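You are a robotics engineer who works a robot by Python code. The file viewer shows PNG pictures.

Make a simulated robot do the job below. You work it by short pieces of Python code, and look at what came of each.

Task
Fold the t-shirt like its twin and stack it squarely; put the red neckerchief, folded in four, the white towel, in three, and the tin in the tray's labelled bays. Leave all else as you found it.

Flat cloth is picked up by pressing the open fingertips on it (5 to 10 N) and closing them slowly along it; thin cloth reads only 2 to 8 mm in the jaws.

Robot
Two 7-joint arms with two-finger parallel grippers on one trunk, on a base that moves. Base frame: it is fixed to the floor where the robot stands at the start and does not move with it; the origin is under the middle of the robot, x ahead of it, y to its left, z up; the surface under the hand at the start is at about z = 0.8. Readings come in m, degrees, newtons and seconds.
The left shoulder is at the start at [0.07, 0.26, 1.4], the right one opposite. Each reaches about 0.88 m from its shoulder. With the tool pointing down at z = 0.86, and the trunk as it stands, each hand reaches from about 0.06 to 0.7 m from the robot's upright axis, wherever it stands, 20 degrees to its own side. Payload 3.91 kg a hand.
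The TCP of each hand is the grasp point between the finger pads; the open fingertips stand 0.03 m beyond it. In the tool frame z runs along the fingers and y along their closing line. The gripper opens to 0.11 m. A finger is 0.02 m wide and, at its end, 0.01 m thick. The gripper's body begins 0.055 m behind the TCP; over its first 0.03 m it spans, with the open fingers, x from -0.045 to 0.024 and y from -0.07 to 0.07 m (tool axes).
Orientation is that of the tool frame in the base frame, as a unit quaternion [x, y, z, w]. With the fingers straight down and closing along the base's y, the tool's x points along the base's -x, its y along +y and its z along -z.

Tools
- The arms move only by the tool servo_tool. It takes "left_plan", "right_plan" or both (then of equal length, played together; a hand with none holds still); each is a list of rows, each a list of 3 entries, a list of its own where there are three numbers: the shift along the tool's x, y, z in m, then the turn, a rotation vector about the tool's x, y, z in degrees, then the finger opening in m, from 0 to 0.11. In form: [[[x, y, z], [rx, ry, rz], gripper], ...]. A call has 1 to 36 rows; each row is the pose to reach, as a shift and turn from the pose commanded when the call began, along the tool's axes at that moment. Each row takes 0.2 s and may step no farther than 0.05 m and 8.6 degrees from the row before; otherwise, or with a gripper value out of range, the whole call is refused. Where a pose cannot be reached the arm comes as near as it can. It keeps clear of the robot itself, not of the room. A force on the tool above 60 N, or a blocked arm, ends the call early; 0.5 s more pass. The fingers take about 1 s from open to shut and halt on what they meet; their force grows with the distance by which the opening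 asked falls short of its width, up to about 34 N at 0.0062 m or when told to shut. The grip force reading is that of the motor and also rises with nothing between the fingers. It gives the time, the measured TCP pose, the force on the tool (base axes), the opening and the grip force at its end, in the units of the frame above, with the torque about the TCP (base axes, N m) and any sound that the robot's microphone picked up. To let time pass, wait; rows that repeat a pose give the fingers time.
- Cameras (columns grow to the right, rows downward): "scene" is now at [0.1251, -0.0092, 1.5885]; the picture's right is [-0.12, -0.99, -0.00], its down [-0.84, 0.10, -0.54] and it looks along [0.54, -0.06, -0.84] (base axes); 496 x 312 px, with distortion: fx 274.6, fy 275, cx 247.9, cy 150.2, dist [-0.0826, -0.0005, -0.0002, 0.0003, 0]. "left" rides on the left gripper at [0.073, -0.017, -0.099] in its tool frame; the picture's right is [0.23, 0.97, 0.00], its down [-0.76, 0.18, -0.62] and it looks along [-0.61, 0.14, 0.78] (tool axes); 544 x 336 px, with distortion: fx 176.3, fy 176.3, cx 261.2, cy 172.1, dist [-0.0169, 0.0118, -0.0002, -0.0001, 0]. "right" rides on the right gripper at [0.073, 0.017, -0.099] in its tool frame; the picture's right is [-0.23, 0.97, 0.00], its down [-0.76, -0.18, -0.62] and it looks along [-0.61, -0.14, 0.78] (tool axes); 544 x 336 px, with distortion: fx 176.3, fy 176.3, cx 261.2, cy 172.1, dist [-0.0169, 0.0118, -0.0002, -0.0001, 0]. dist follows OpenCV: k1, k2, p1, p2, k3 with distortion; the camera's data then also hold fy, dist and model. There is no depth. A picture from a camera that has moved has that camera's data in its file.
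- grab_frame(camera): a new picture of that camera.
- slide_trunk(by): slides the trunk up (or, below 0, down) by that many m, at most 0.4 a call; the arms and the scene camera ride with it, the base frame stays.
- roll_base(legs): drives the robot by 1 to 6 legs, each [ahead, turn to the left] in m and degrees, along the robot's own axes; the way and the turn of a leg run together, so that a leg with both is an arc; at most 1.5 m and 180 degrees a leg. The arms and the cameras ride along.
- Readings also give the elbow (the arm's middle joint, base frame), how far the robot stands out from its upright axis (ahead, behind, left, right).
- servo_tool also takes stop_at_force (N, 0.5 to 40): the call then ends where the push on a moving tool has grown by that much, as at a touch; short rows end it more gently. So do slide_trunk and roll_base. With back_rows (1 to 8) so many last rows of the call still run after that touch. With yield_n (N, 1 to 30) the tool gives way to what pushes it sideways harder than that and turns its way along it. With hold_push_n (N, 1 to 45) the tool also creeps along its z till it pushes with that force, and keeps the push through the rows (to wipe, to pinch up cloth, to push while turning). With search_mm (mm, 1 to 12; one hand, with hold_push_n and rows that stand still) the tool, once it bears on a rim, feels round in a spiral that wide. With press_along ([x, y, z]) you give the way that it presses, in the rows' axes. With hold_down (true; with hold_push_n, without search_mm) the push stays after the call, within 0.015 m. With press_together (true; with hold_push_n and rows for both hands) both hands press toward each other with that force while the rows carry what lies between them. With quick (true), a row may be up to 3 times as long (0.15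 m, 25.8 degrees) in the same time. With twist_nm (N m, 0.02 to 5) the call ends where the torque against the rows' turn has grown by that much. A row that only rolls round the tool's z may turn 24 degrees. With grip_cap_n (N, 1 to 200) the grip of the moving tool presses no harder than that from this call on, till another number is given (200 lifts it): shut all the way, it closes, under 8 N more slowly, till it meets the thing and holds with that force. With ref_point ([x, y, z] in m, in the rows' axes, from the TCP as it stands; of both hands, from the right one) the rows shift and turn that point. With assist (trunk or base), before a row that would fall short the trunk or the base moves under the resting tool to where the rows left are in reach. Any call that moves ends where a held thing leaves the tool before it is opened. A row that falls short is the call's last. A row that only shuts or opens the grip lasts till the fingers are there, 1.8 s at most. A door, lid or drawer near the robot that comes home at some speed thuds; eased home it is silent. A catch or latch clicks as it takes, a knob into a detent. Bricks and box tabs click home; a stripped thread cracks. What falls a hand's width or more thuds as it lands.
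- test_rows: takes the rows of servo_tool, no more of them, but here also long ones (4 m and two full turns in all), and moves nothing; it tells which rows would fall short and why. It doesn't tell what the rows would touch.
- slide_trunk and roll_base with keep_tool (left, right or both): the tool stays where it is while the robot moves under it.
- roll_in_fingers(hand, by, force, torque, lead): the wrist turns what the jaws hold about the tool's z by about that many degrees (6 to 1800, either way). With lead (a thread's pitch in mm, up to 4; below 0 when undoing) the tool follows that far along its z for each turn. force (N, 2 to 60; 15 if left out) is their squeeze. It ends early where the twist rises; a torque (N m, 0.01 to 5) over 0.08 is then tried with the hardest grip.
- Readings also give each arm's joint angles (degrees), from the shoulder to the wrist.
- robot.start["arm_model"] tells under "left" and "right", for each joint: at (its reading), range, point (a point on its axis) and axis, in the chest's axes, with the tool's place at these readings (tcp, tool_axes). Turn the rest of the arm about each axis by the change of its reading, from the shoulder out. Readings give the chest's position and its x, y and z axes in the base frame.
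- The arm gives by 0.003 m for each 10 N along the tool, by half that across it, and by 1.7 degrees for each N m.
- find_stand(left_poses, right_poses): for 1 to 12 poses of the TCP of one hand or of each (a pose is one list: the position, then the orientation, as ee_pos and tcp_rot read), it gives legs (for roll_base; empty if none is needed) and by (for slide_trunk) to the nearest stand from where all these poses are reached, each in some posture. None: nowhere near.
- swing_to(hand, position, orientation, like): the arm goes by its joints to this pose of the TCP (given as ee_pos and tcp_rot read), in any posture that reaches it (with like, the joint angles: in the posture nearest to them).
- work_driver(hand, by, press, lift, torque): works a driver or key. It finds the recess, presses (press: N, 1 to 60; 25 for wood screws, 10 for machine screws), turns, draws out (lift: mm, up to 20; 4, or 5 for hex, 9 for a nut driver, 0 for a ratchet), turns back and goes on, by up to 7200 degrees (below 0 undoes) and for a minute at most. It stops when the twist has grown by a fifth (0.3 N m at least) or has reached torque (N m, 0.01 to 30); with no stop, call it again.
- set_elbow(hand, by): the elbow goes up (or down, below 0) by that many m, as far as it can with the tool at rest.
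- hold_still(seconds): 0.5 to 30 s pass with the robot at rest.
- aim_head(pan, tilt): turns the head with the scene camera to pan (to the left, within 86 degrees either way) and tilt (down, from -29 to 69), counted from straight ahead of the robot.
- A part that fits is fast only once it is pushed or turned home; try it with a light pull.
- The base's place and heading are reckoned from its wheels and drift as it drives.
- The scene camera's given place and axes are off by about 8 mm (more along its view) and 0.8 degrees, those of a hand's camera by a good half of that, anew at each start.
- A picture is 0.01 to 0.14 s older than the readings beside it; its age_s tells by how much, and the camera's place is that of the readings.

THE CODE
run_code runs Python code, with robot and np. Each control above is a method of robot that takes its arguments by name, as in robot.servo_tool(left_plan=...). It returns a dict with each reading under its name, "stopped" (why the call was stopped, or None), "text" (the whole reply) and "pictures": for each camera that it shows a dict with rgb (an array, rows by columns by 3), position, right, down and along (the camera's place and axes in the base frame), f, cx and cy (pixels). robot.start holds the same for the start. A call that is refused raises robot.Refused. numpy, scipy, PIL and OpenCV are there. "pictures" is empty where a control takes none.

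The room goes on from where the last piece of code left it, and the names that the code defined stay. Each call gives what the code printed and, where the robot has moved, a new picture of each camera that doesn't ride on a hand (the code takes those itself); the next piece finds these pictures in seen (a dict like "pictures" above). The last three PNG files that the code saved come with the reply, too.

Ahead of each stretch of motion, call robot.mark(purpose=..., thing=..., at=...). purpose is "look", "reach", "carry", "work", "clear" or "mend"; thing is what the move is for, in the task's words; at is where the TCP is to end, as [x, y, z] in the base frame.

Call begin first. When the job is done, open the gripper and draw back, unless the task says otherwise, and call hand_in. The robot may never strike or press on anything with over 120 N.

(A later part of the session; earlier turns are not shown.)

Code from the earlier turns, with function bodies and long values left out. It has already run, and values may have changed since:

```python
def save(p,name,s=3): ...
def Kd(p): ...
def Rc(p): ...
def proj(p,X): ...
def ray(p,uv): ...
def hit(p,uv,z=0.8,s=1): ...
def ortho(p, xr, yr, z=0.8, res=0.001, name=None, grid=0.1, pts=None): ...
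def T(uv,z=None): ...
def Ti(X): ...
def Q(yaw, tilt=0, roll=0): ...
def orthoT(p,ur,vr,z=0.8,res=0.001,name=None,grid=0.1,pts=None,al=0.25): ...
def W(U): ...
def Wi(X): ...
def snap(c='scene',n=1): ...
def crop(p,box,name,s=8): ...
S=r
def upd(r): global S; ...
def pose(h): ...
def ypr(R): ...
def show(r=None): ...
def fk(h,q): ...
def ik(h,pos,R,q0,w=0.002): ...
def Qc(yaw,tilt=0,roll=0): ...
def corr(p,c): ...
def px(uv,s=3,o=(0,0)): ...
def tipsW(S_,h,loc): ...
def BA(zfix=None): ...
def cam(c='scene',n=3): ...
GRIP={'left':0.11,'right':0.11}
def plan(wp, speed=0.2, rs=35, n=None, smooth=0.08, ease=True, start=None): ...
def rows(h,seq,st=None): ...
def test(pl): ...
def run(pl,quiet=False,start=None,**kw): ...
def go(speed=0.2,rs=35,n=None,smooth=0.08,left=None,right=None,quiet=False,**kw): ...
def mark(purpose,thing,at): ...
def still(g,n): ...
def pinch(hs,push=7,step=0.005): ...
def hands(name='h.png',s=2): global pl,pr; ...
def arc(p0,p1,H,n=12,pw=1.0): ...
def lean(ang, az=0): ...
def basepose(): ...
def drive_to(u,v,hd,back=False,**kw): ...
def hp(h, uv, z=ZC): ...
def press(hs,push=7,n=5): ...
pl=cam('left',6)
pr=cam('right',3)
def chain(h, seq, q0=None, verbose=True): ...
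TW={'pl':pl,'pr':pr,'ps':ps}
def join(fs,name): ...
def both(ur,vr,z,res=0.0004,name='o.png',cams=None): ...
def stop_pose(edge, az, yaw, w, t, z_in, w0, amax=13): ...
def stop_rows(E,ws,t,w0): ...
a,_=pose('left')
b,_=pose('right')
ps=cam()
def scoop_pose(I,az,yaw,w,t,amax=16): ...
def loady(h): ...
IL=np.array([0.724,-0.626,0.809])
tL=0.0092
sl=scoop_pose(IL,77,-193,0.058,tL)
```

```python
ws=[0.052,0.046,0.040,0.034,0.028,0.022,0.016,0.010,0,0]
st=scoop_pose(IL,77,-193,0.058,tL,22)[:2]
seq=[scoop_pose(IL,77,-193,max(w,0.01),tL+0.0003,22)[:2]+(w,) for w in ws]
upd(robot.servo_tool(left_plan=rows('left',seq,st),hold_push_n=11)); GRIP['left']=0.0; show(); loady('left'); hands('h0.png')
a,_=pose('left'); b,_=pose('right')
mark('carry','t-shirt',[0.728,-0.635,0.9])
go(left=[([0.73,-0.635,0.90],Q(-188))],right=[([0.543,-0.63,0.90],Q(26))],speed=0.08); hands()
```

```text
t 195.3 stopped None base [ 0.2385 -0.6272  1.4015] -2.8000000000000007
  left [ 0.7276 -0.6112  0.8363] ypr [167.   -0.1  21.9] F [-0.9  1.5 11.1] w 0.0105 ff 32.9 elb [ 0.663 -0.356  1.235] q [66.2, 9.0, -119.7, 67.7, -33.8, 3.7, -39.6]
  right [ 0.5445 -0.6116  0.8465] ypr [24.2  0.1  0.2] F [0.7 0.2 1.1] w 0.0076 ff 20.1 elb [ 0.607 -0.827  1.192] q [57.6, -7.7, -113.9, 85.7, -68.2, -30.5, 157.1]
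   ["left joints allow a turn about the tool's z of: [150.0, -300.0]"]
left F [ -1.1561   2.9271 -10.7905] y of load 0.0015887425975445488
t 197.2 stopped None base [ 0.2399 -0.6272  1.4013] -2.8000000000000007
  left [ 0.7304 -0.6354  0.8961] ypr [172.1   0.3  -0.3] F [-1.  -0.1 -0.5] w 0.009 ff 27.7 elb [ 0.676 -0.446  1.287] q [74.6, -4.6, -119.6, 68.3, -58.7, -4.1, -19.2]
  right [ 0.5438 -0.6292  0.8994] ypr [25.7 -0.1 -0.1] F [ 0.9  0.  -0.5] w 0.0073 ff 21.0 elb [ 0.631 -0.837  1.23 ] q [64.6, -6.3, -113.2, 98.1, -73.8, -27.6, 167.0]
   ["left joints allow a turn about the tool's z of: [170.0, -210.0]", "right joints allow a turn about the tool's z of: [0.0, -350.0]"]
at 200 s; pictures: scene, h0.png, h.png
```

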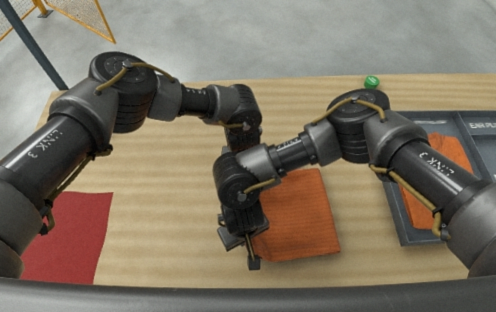

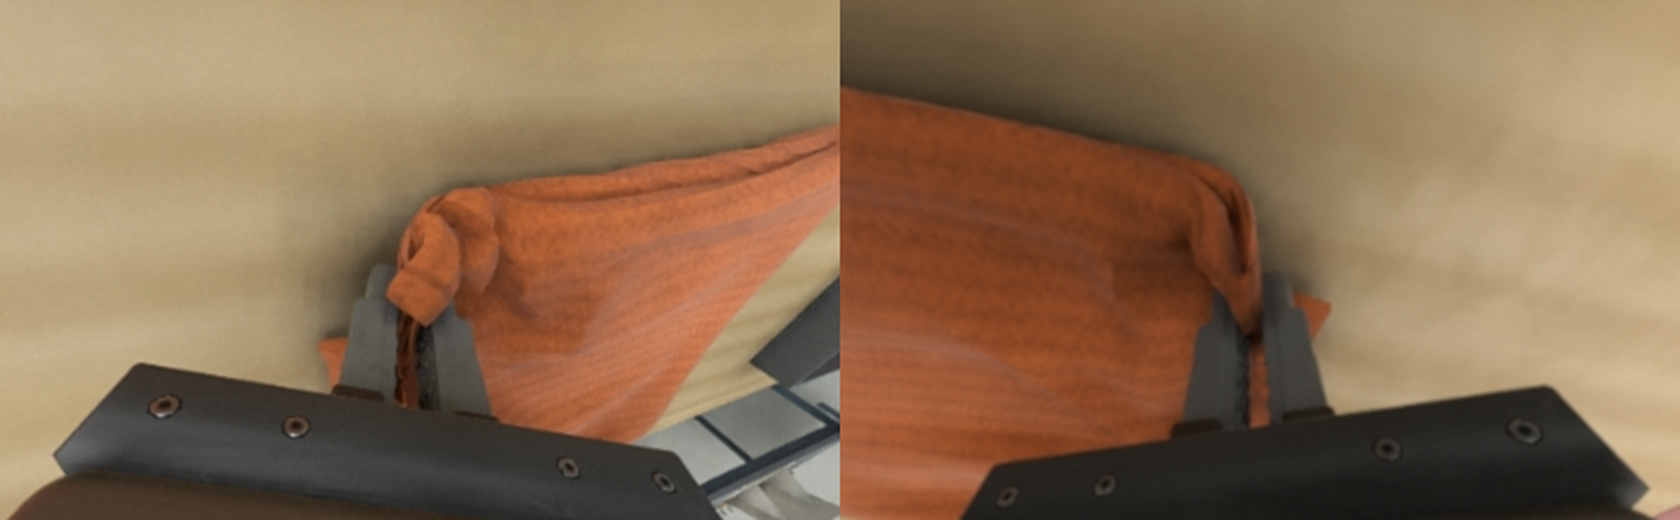

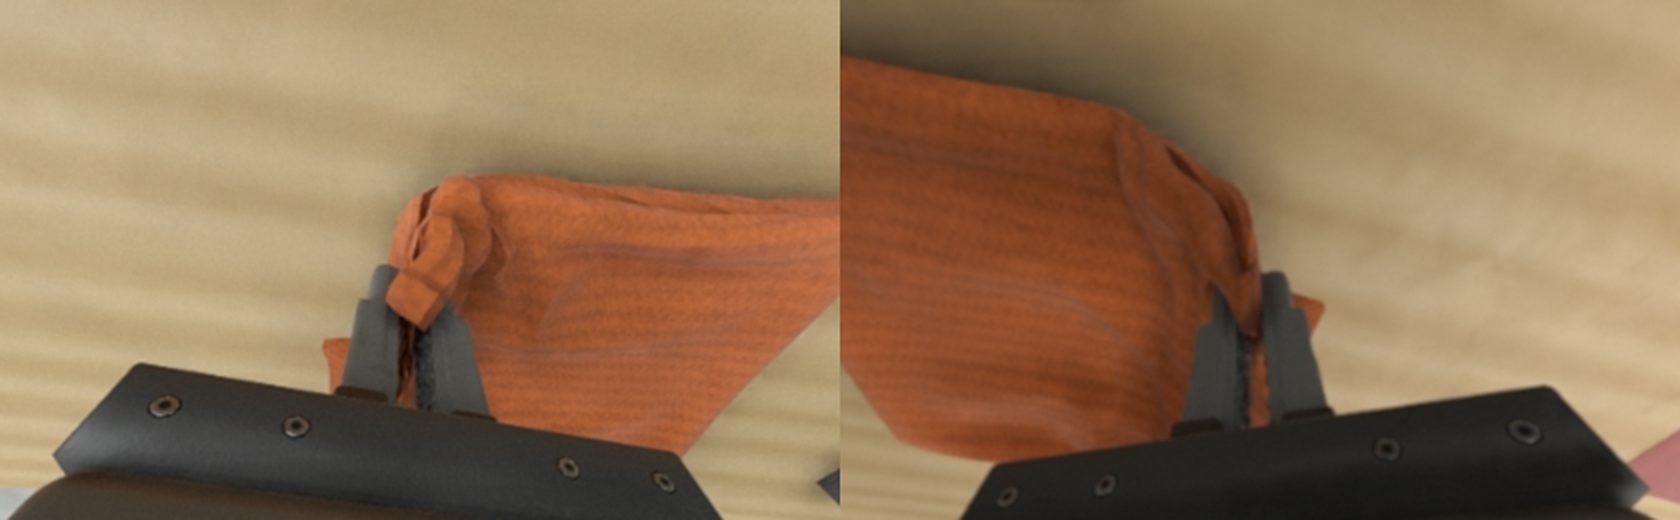

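```python
def pair(c,ang,half,yl,yr):
    d=np.array([np.cos(np.radians(ang)),np.sin(np.radians(ang)),0])*half
    return (np.array(c)+d,Q(yl)),(np.array(c)-d,Q(yr))
cs=[([0.637,-0.66,0.98],0,-183,32),([0.64,-0.68,1.06],4,-177,38),([0.645,-0.675,1.13],20,-160,48),([0.65,-0.665,1.175],42,-138,60),([0.655,-0.655,1.195],65,-115,74),([0.66,-0.65,1.20],87,-93,88)]
W_=[pair(c,an,0.0925,yl,yr) for c,an,yl,yr in cs]
mark('carry','t-shirt',W_[-1][0][0])
p_=plan({'left':[w[0] for w in W_],'right':[w[1] for w in W_]},speed=0.13,rs=28)
r=test(p_)
if 'every row' in r['text']:
    run(p_); hands(); ps=cam(); save(ps,'s.png')
```

```text
test 24 right hand would fall short: row 5, 6, 7, 8, 9 (row 5: joint 5, 7 at its end (1 is at the shoulder); short by 0.018 m and 1.0 degrees; another posture of the arm reaches the last pose; with assist the robot looks for a place from which the rows are in reach)
at 200 s; pictures: scene
```

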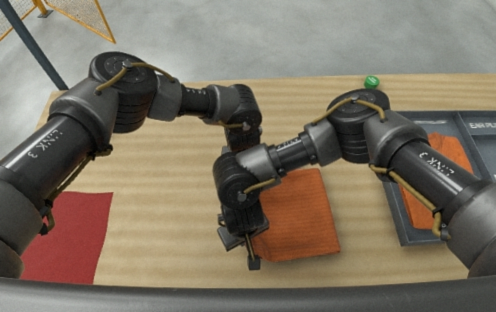

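```python
cs=[([0.645,-0.65,0.98],7,-178,43),([0.66,-0.66,1.06],20,-162,55),([0.67,-0.66,1.13],36,-144,66),([0.675,-0.655,1.175],54,-126,76),([0.68,-0.65,1.195],72,-108,84),([0.68,-0.65,1.20],87,-93,88)]
W_=[pair(c,an,0.0925,yl,yr) for c,an,yl,yr in cs]
mark('carry','t-shirt',W_[-1][0][0])
p_=plan({'left':[w[0] for w in W_],'right':[w[1] for w in W_]},speed=0.13,rs=28)
r=test(p_)
if 'every row' in r['text']:
    run(p_); hands(); ps=cam(); save(ps,'s.png')
```

```text
test 22 every row is in reach
t 206.1 stopped None base [ 0.2402 -0.6274  1.4007] -2.8000000000000007
  left [ 0.6846 -0.557   1.1988] ypr [-93.3   0.    0.3] F [ 0.1 -0.9 -0.5] w 0.0086 ff 26.2 elb [ 0.674 -0.331  1.539] q [113.1, 13.3, -108.3, 117.0, -68.7, 14.0, 102.4]
  right [ 0.6752 -0.743   1.1992] ypr [88. -0.  0.] F [ 0.1  0.9 -0.8] w 0.0071 ff 19.3 elb [ 0.644 -0.971  1.53 ] q [111.5, 14.0, -106.0, 116.8, -71.1, 13.9, 101.3]
   ["left joints allow a turn about the tool's z of: [280.0, -70.0]", "right joints allow a turn about the tool's z of: [70.0, -280.0]"]
at 206 s; pictures: scene, h.png, s.png
```

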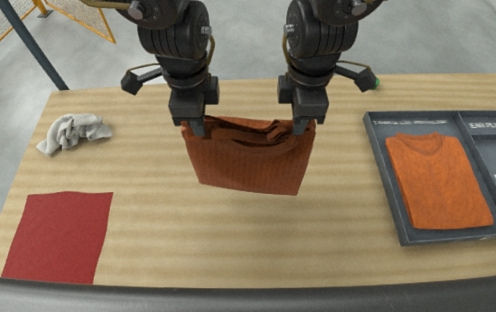

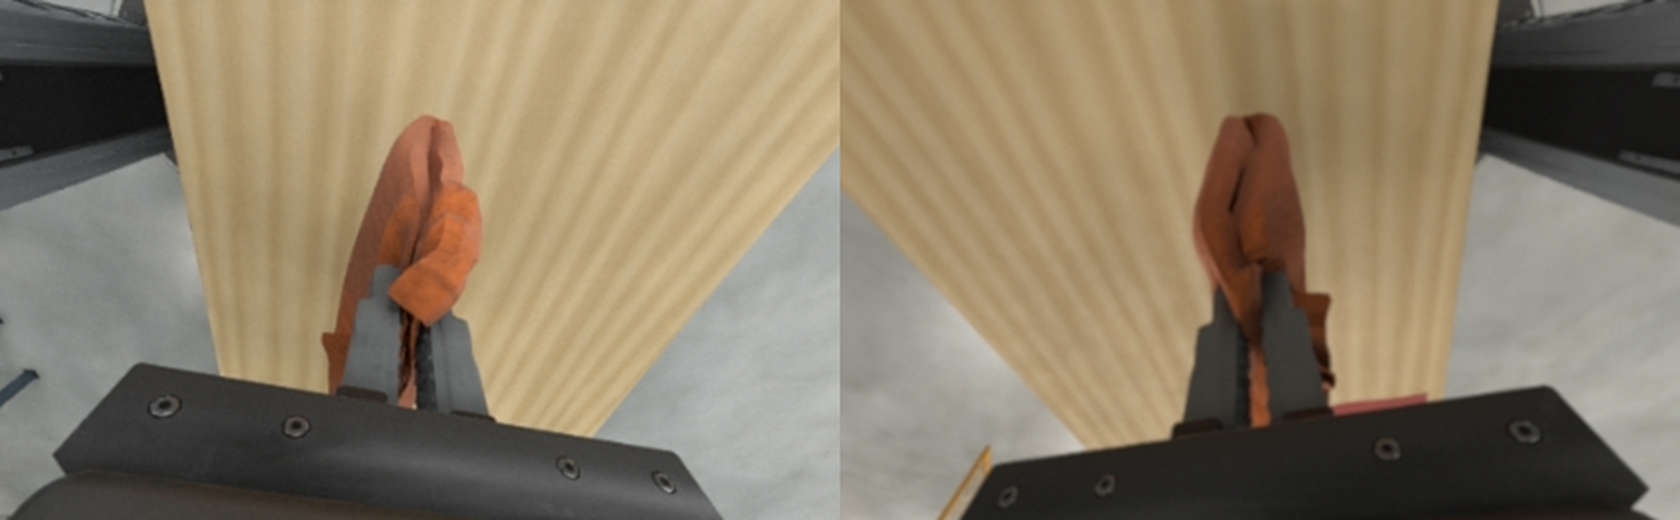

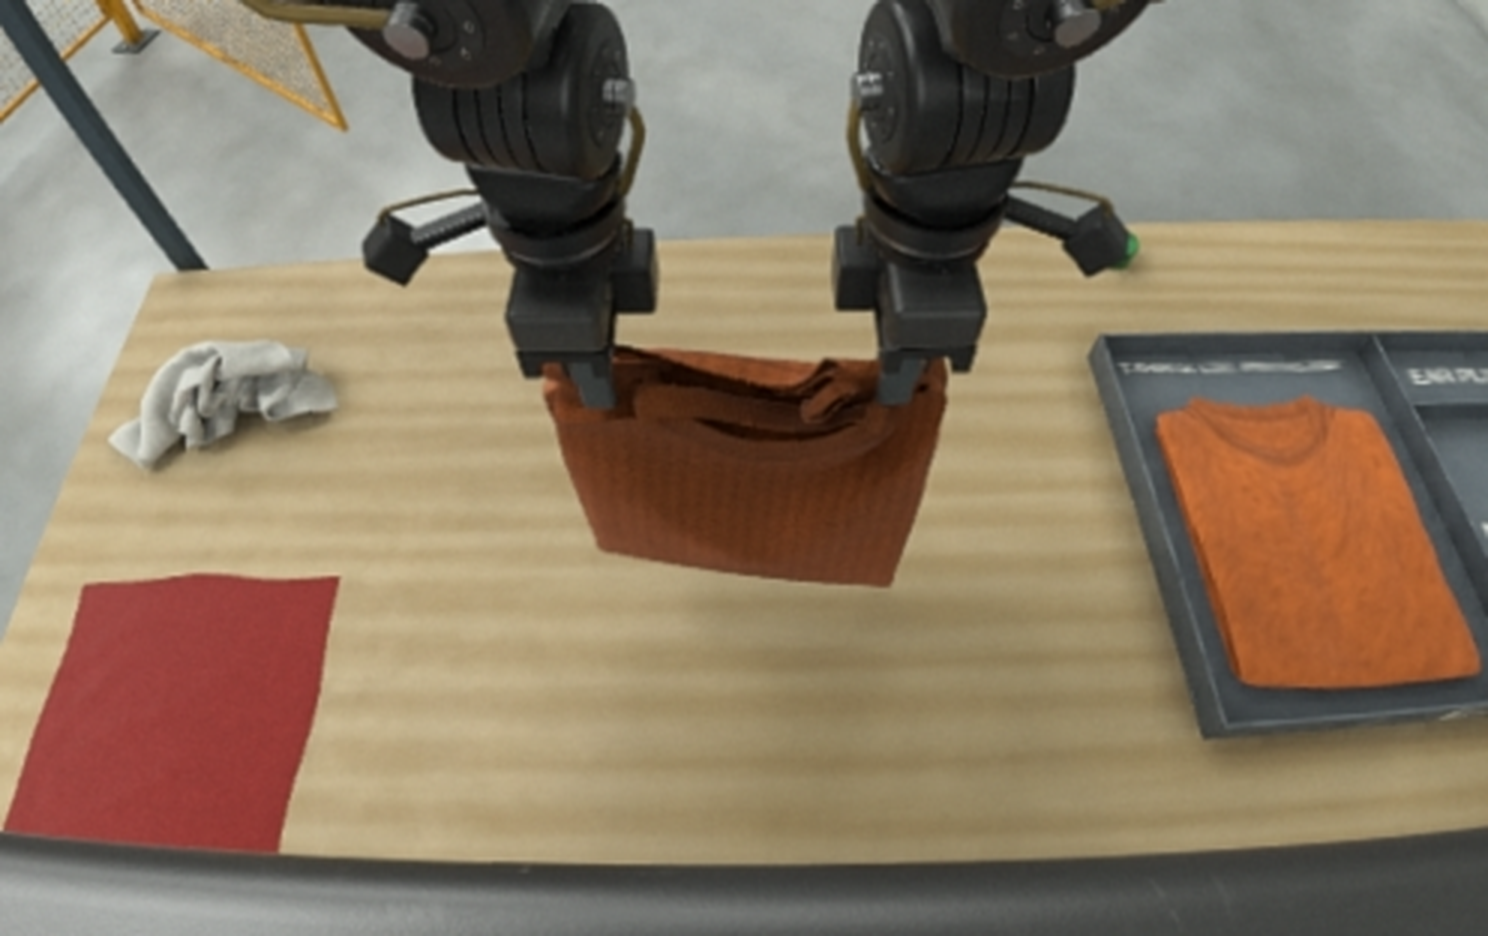

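```python
def tri(obs):
    A=np.zeros((3,3));b=np.zeros(3);L=[]
    for p,uv in obs:
        d=ray(p,uv)[0]; M=np.eye(3)-np.outer(d,d); A+=M; b+=M@p['position']; L.append((M,p['position']))
    X=np.linalg.solve(A,b); return Wi(X),[round(float(np.linalg.norm(M@(X-o))),4) for M,o in L]
def hpx(h,uv): return px((uv[0]-(840 if h=='right' else 0)+120,uv[1]),2)
print(tri([(ps,px((598,548))),(pl,hpx('left',(428,116)))]),tri([(ps,px((891,586))),(pr,hpx('right',(1245,116)))]))
print('twin corners',tri([(ps,px((1160,413))),(TW['pl'],hpx('left',(527,56)))]),tri([(ps,px((1477,674))),(TW['pl'],hpx('left',(592,350)))]),tri([(ps,px((1197,398))),(TW['pl'],hpx('left',(607,30)))]))
print('tray top',tri([(ps,px((1203,729))),(TW['pr'],hpx('right',(1202,129)))]))
save(pl,'l.png',2)
```

```text
(array([ 0.6976, -0.5138,  0.9121]), [0.0016, 0.0016]) (array([ 0.6678, -0.7807,  0.8634]), [0.0051, 0.0051])
twin corners (array([ 0.8705, -1.1273,  0.8315]), [0.0057, 0.0057]) (array([ 0.5454, -1.4042,  0.8019]), [0.0028, 0.0028]) (array([ 0.9098, -1.203 ,  0.7996]), [0.0046, 0.0046])
tray top (array([ 0.5176, -1.0741,  0.8113]), [0.002, 0.002])
at 206 s; pictures: l.png
```

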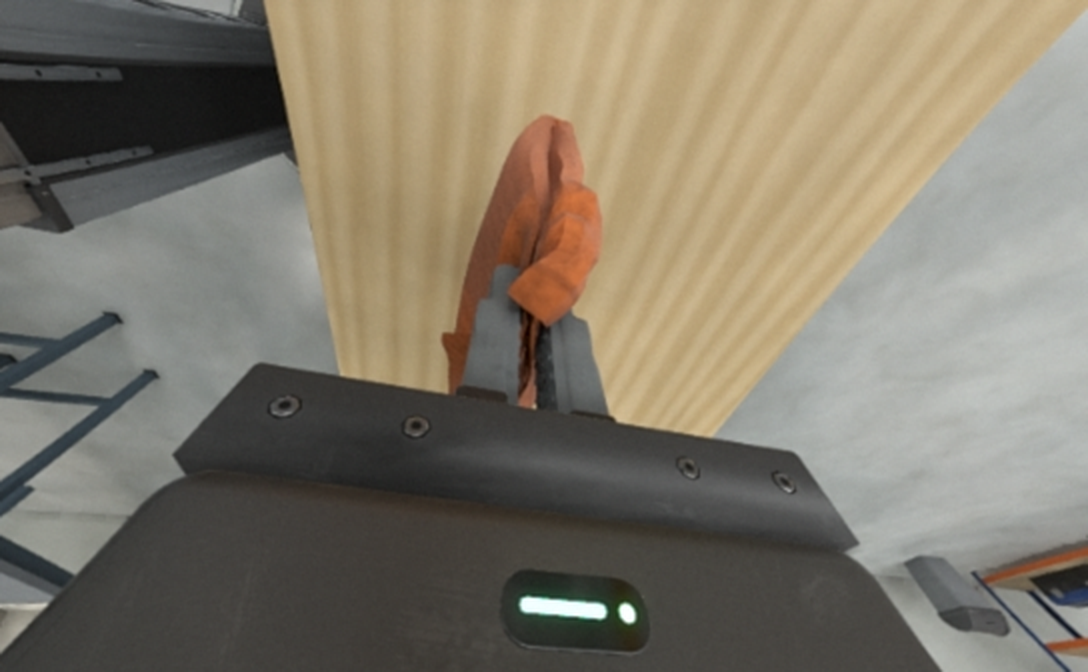

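```python
mark('carry','t-shirt',[0.68,-1.17,1.2])
drive_to(0.245,-1.25,-2)
hands(); ps=cam(); save(ps,'s.png'); orthoT(ps,(0.38,1.25),(-1.95,-0.95),z=0.815,res=0.0008,name='o.png',grid=0.05);
```

```text
[[0, -86.76272481179649], [0.6226112607032618, 0], [0, 87.5627248117965]]
t 217.5 stopped None base [ 0.2527 -1.2305  1.4007] -1.6000000000000014
  left [ 0.6949 -1.1495  1.1993] ypr [-91.7   0.2   0.1] F [ 0.1 -0.7 -0.5] w 0.0084 ff 26.1 elb [ 0.679 -0.921  1.538] q [113.0, 13.5, -108.1, 117.1, -68.7, 14.1, 102.5]
  right [ 0.6902 -1.3369  1.1999] ypr [89.5  0.2  0.1] F [ 0.4  0.8 -0.7] w 0.0067 ff 17.6 elb [ 0.665 -1.565  1.53 ] q [111.5, 14.3, -105.9, 116.9, -71.2, 14.0, 101.0]
at 218 s; pictures: scene, h.png, s.png, o.png
```

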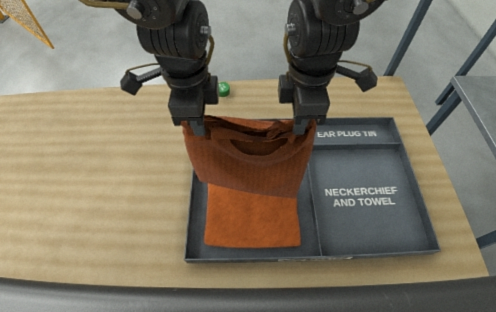

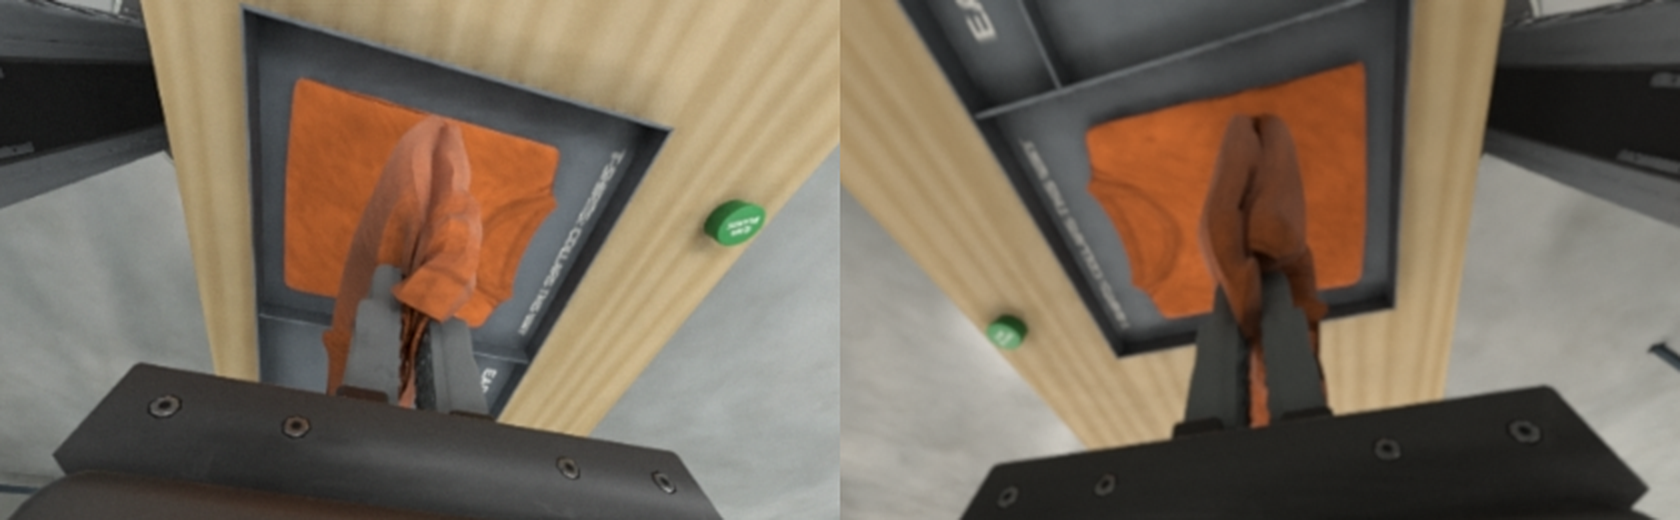

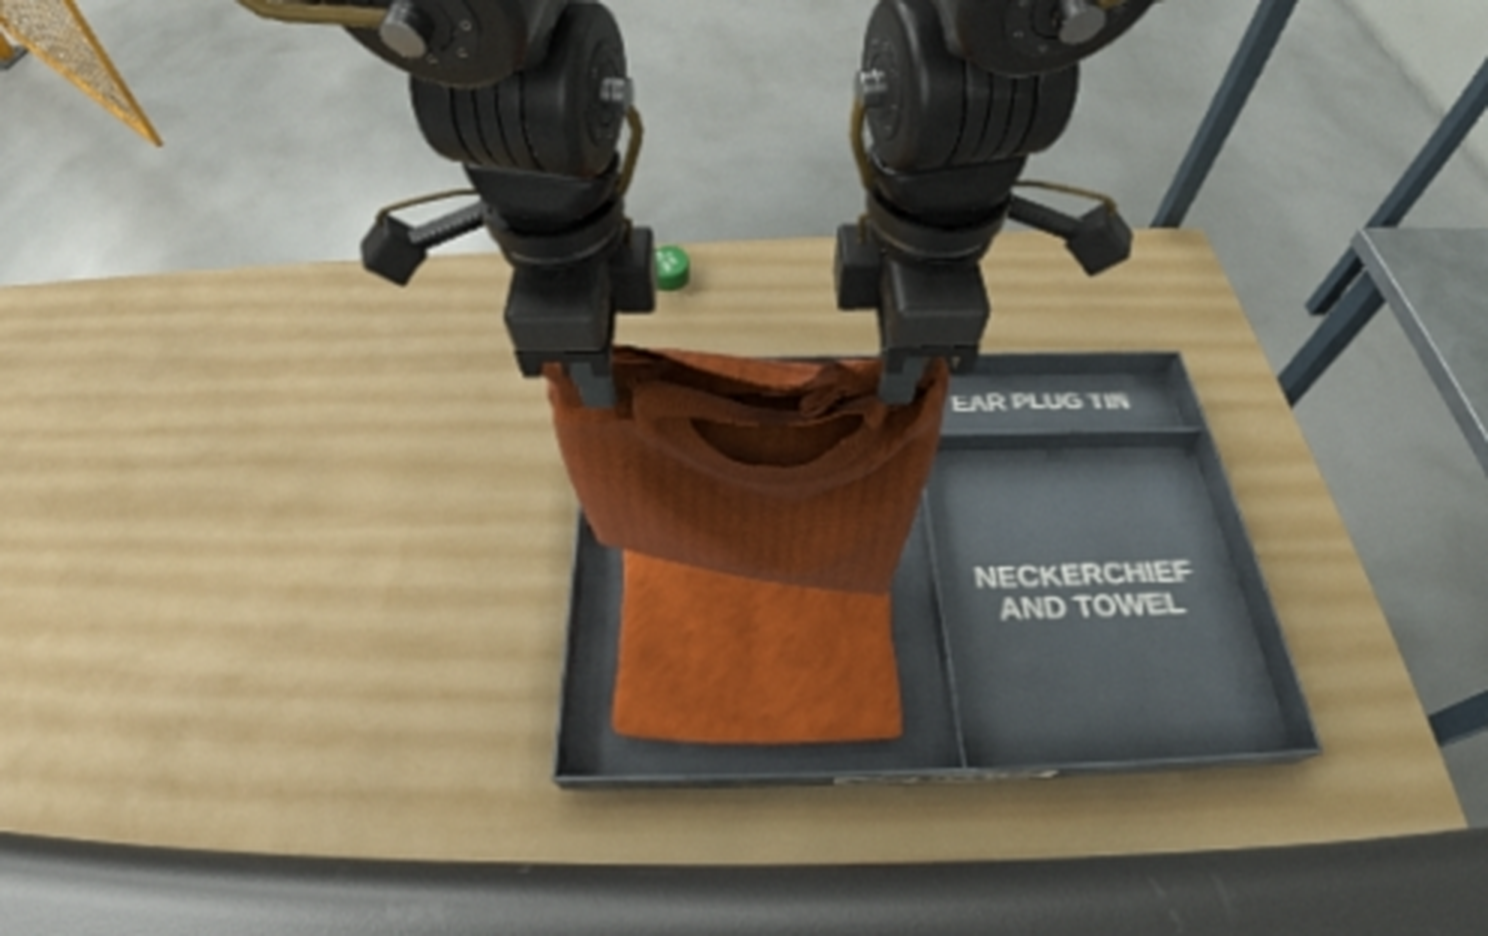

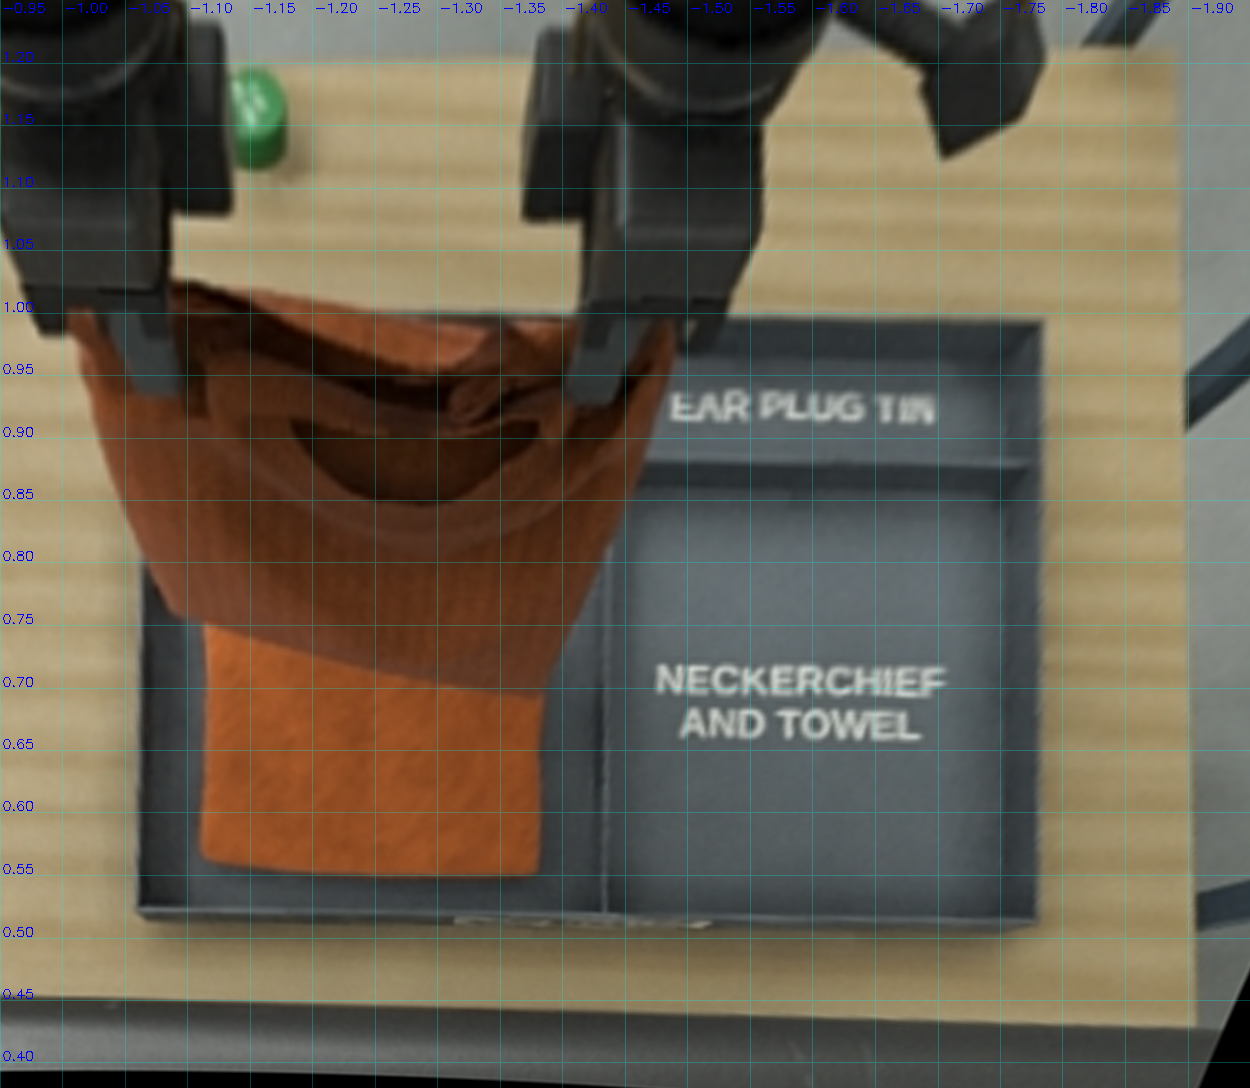

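```python
def t2(l,r,s=None):
    o=[(pl,hpx('left',l)),(pr,hpx('right',r))]
    if s is not None: o.append((ps,px(s)))
    return tri(o)
print('near R',t2((285,286),(1364,63),(902,737)))
print('near L',t2((298,79),(1360,283),(613,733)))
print('far L',t2((558,149),(1168,317)))
print('far R',t2((478,327),(1088,129)))
print('tip L',t2((557,205),(1133,286)),'tip R',t2((511,297),(1087,187)))
print('tray near L top',t2((244,6),(1395,309),(553,777)),'far L top',t2((671,129),(1118,356)),'divider far',t2((527,363),(977,117)))
print('tin top',t2((739,224),(1003,334),(668,262)))
print('bottom L',tri([(ps,px((598,543))),(pl,hpx('left',(436,116)))]),'bottom R',tri([(ps,px((891,594))),(pr,hpx('right',(1250,116)))]))
both((0.48,1.0),(-1.45,-1.03),0.82,res=0.0006)
```

```text
near R (array([ 0.551 , -1.3807,  0.8099]), [0.0004, 0.0003, 0.0002])
near L (array([ 0.5649, -1.1111,  0.8119]), [0.0013, 0.0012, 0.0015])
far L (array([ 0.88  , -1.1178,  0.8079]), [0.0009, 0.0009])
far R (array([ 0.8732, -1.396 ,  0.8075]), [0.0005, 0.0005])
tip L (array([ 0.9152, -1.1823,  0.799 ]), [0.0001, 0.0001]) tip R (array([ 0.9121, -1.3351,  0.7954]), [0.0004, 0.0004])
tray near L top (array([ 0.5197, -1.0642,  0.8352]), [0.0005, 0.0009, 0.0012]) far L top (array([ 0.9895, -1.0713,  0.8259]), [0.0015, 0.0015]) divider far (array([ 0.9749, -1.4363,  0.8335]), [0.001, 0.001])
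tin top (array([ 1.1727, -1.1521,  0.8073]), [0.0008, 0.0005, 0.0012])
bottom L (array([ 0.7138, -1.1056,  0.9099]), [0.0017, 0.0017]) bottom R (array([ 0.6777, -1.373 ,  0.8597]), [0.0059, 0.0059])
at 218 s; pictures: o.png
```

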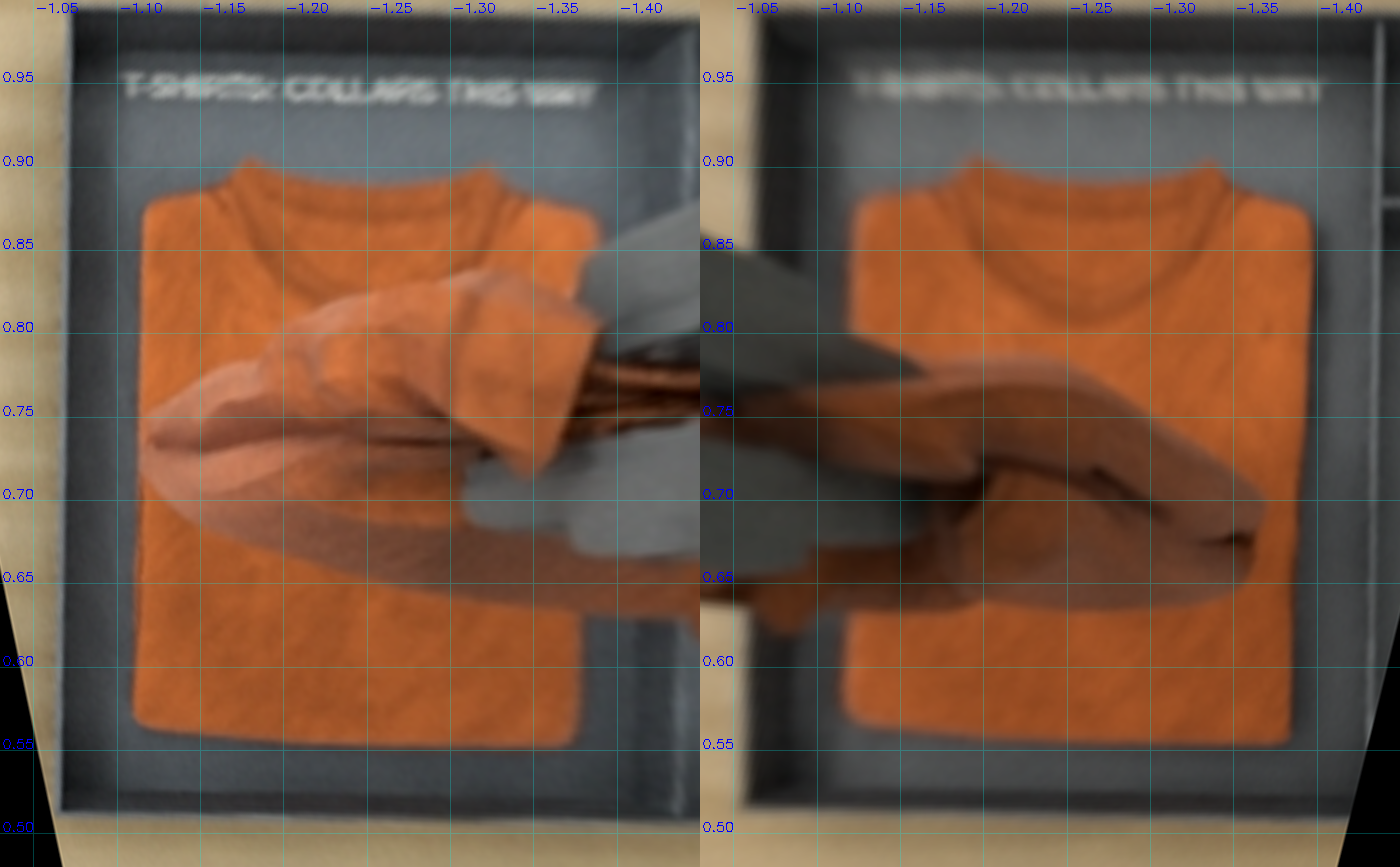

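```python
def lr(u,z,ln=0,du=0.0,dz=0.0):
    vc=-1.247-(u-0.555)*0.03
    return ([u-du/2+0.003,vc+0.093,z-dz/2],lean(ln)*Q(-92)),([u+du/2-0.003,vc-0.093,z+dz/2],lean(ln)*Q(88))
mark('carry','t-shirt',[0.82,-1.16,0.87])
w=lr(0.553,1.20,0,0.012,0.016)
p_=plan({'left':[w[0]],'right':[w[1]]},speed=0.1)
r=test(p_)
if 'every row' in r['text']:
    run(p_,quiet=True); upd(robot.slide_trunk(by=-0.05)); show(); hands(); ps=cam(); save(ps,'s.png',2)
```

```text
test 10 every row is in reach
t 222.4 stopped None base [ 0.2516 -1.23    1.3512] -1.6999999999999993
  left [ 0.5494 -1.1538  1.1421] ypr [-92.  -0.   0.] F [ 0.3 -0.5 -0.5] w 0.0084 ff 25.3 elb [ 0.654 -0.994  1.547] q [122.8, 2.4, -111.5, 143.7, -52.5, 5.1, 136.2]
  right [ 0.555  -1.3393  1.1586] ypr [87.8  0.2 -0. ] F [ 0.   0.4 -1.3] w 0.0067 ff 18.3 elb [ 0.612 -1.502  1.588] q [130.8, 4.4, -119.0, 143.8, -43.6, 7.0, 132.2]
at 223 s; pictures: scene, h.png, s.png
```

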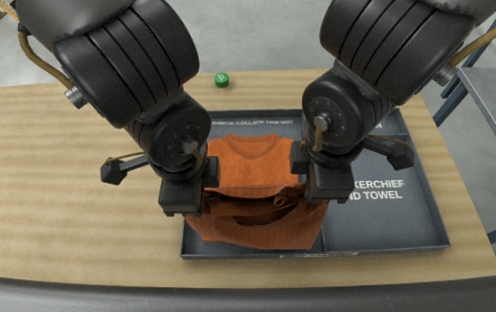

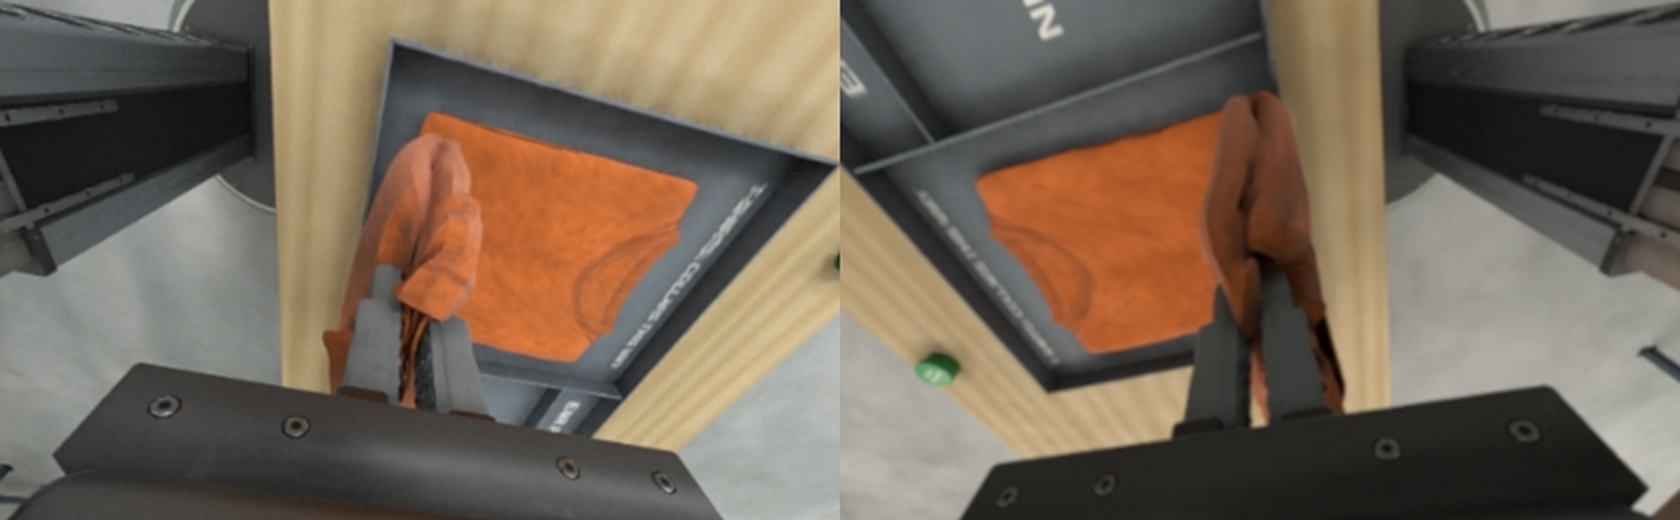

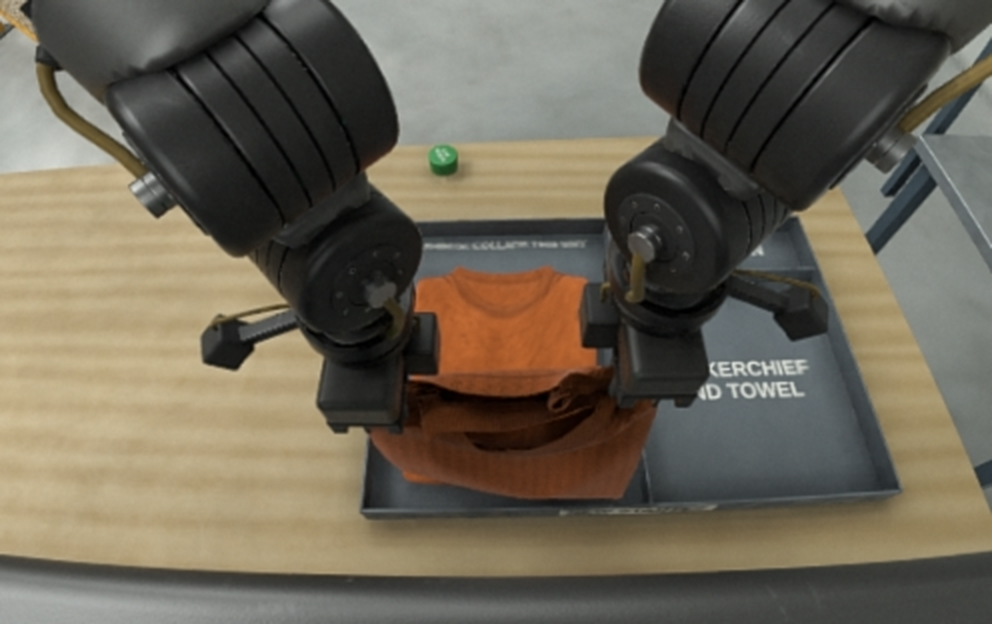

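```python
for z in (0.83,0.85,0.87):
    print(z,'L',hp('left',[(432,135)],z),Wi(hit(ps,[(403,480)],z=z,s=2)),'R',hp('right',[(1255,93)],z),Wi(hit(ps,[(622,497)],z=z,s=2)))
crop(ps,(160,170,360,270),'c.png',7)
```

```text
0.83 L [[ 0.5711 -1.1291  0.83  ]] [[ 0.558  -1.1142  0.83  ]] R [[ 0.5367 -1.3893  0.83  ]] [[ 0.527  -1.3933  0.83  ]]
0.85 L [[ 0.5693 -1.1268  0.85  ]] [[ 0.5529 -1.1175  0.85  ]] R [[ 0.5369 -1.3905  0.85  ]] [[ 0.5228 -1.3889  0.85  ]]
0.87 L [[ 0.5675 -1.1244  0.87  ]] [[ 0.5478 -1.1209  0.87  ]] R [[ 0.5371 -1.3918  0.87  ]] [[ 0.5185 -1.3845  0.87  ]]
at 223 s; pictures: c.png
```

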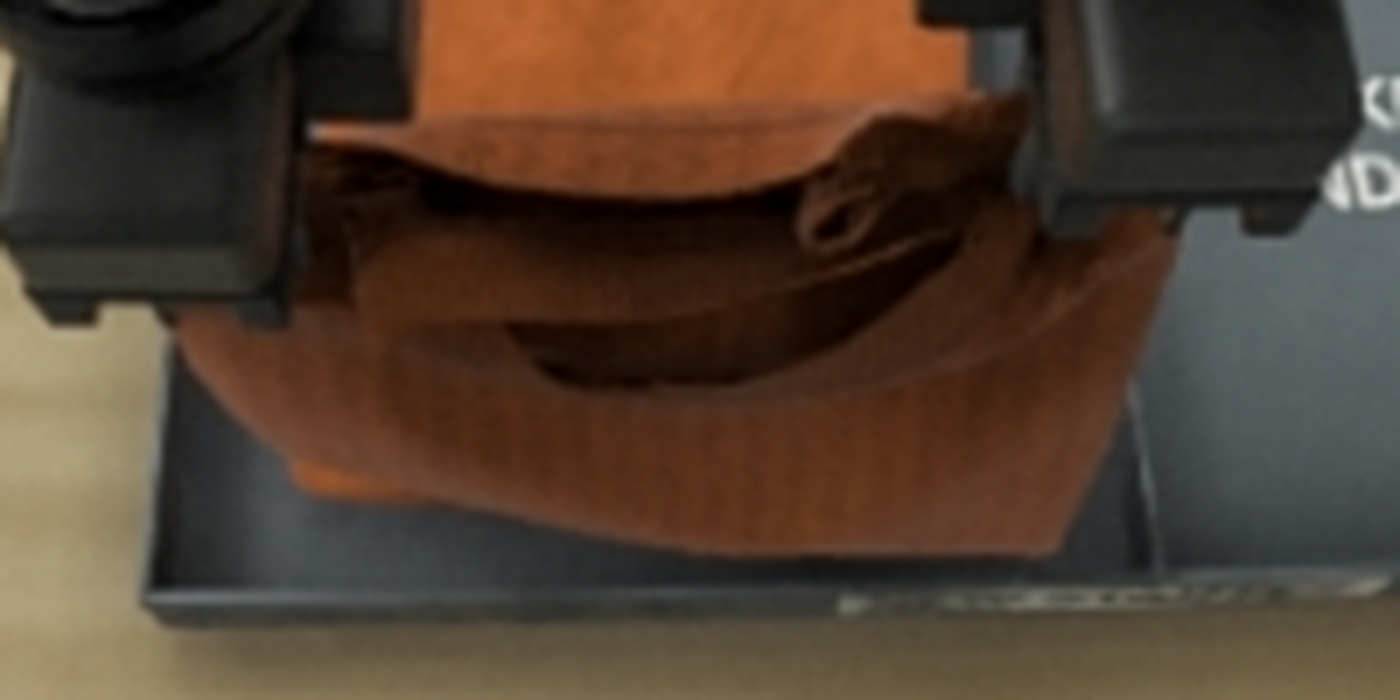

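```python
L=[([0.542,-1.145,1.122],Q(-92)),([0.555,-1.146,1.102],Q(-92)),([0.615,-1.15,1.07],Q(-92)),([0.695,-1.154,1.015],lean(-5)*Q(-92)),([0.765,-1.158,0.945],lean(-12)*Q(-92)),([0.812,-1.16,0.885],lean(-18)*Q(-92))]
R=[([0.565,-1.330,1.134],Q(88)),([0.577,-1.331,1.114],Q(88)),([0.635,-1.335,1.08],Q(88)),([0.712,-1.34,1.022],lean(-5)*Q(88)),([0.78,-1.344,0.949],lean(-12)*Q(88)),([0.824,-1.346,0.885],lean(-18)*Q(88))]
p_=plan({'left':L,'right':R},speed=0.1)
r=test(p_)
if 'every row' in r['text']:
    run(p_); hands(); ps=cam(); save(ps,'s.png',2); orthoT(ps,(0.48,1.0),(-1.5,-1.0),z=0.83,res=0.0006,name='o.png',grid=0.05,pts=[(0.563,-1.111),(0.551,-1.38),(0.879,-1.118),(0.872,-1.395)])
```

```text
test 22 left hand would fall short: row 2 (row 2: the arm would meet the robot's body; short by 0.006 m and 0.0 degrees; another posture of the arm reaches the last pose; with assist the robot looks for a place from which the rows are in reach)
at 223 s; pictures: scene
```

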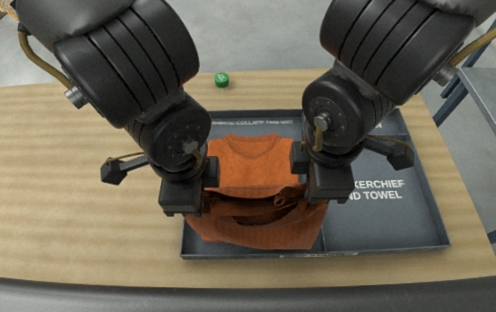

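```python
L[0]=([0.549,-1.146,1.122],lean(-3)*Q(-92)); L[1]=([0.558,-1.146,1.102],lean(-4)*Q(-92)); L[2]=(L[2][0],lean(-4)*Q(-92))
p_=plan({'left':L,'right':R},speed=0.1)
r=test(p_)
TWC=[(0.563,-1.111),(0.551,-1.38),(0.879,-1.118),(0.872,-1.395)]
if 'every row' in r['text']:
    run(p_); hands(); ps=cam(); save(ps,'s.png',2); orthoT(ps,(0.48,1.0),(-1.5,-1.0),z=0.83,res=0.0006,name='o.png',grid=0.05,pts=TWC)
```

```text
test 22 every row is in reach
t 228.4 stopped None base [ 0.2525 -1.2297  1.3499] -1.6999999999999993
  left [ 0.8125 -1.1601  0.8849] ypr [-91.9   0.5 -18. ] F [-0.5 -0.6  0.6] w 0.0084 ff 25.3 elb [ 0.68  -1.076  1.248] q [77.4, -11.3, -136.7, 33.5, -63.4, 42.0, 52.4]
  right [ 0.8229 -1.3465  0.8848] ypr [88.  -0.9 17.6] F [-0.1  0.8  0.2] w 0.0067 ff 17.3 elb [ 0.667 -1.401  1.242] q [76.9, -12.9, -145.8, 28.9, -59.2, 49.7, 54.6]
   ["left joints allow a turn about the tool's z of: [240.0, -100.0]", "right joints allow a turn about the tool's z of: [0.0, 0.0]"]
at 229 s; pictures: scene, h.png, s.png, o.png
```

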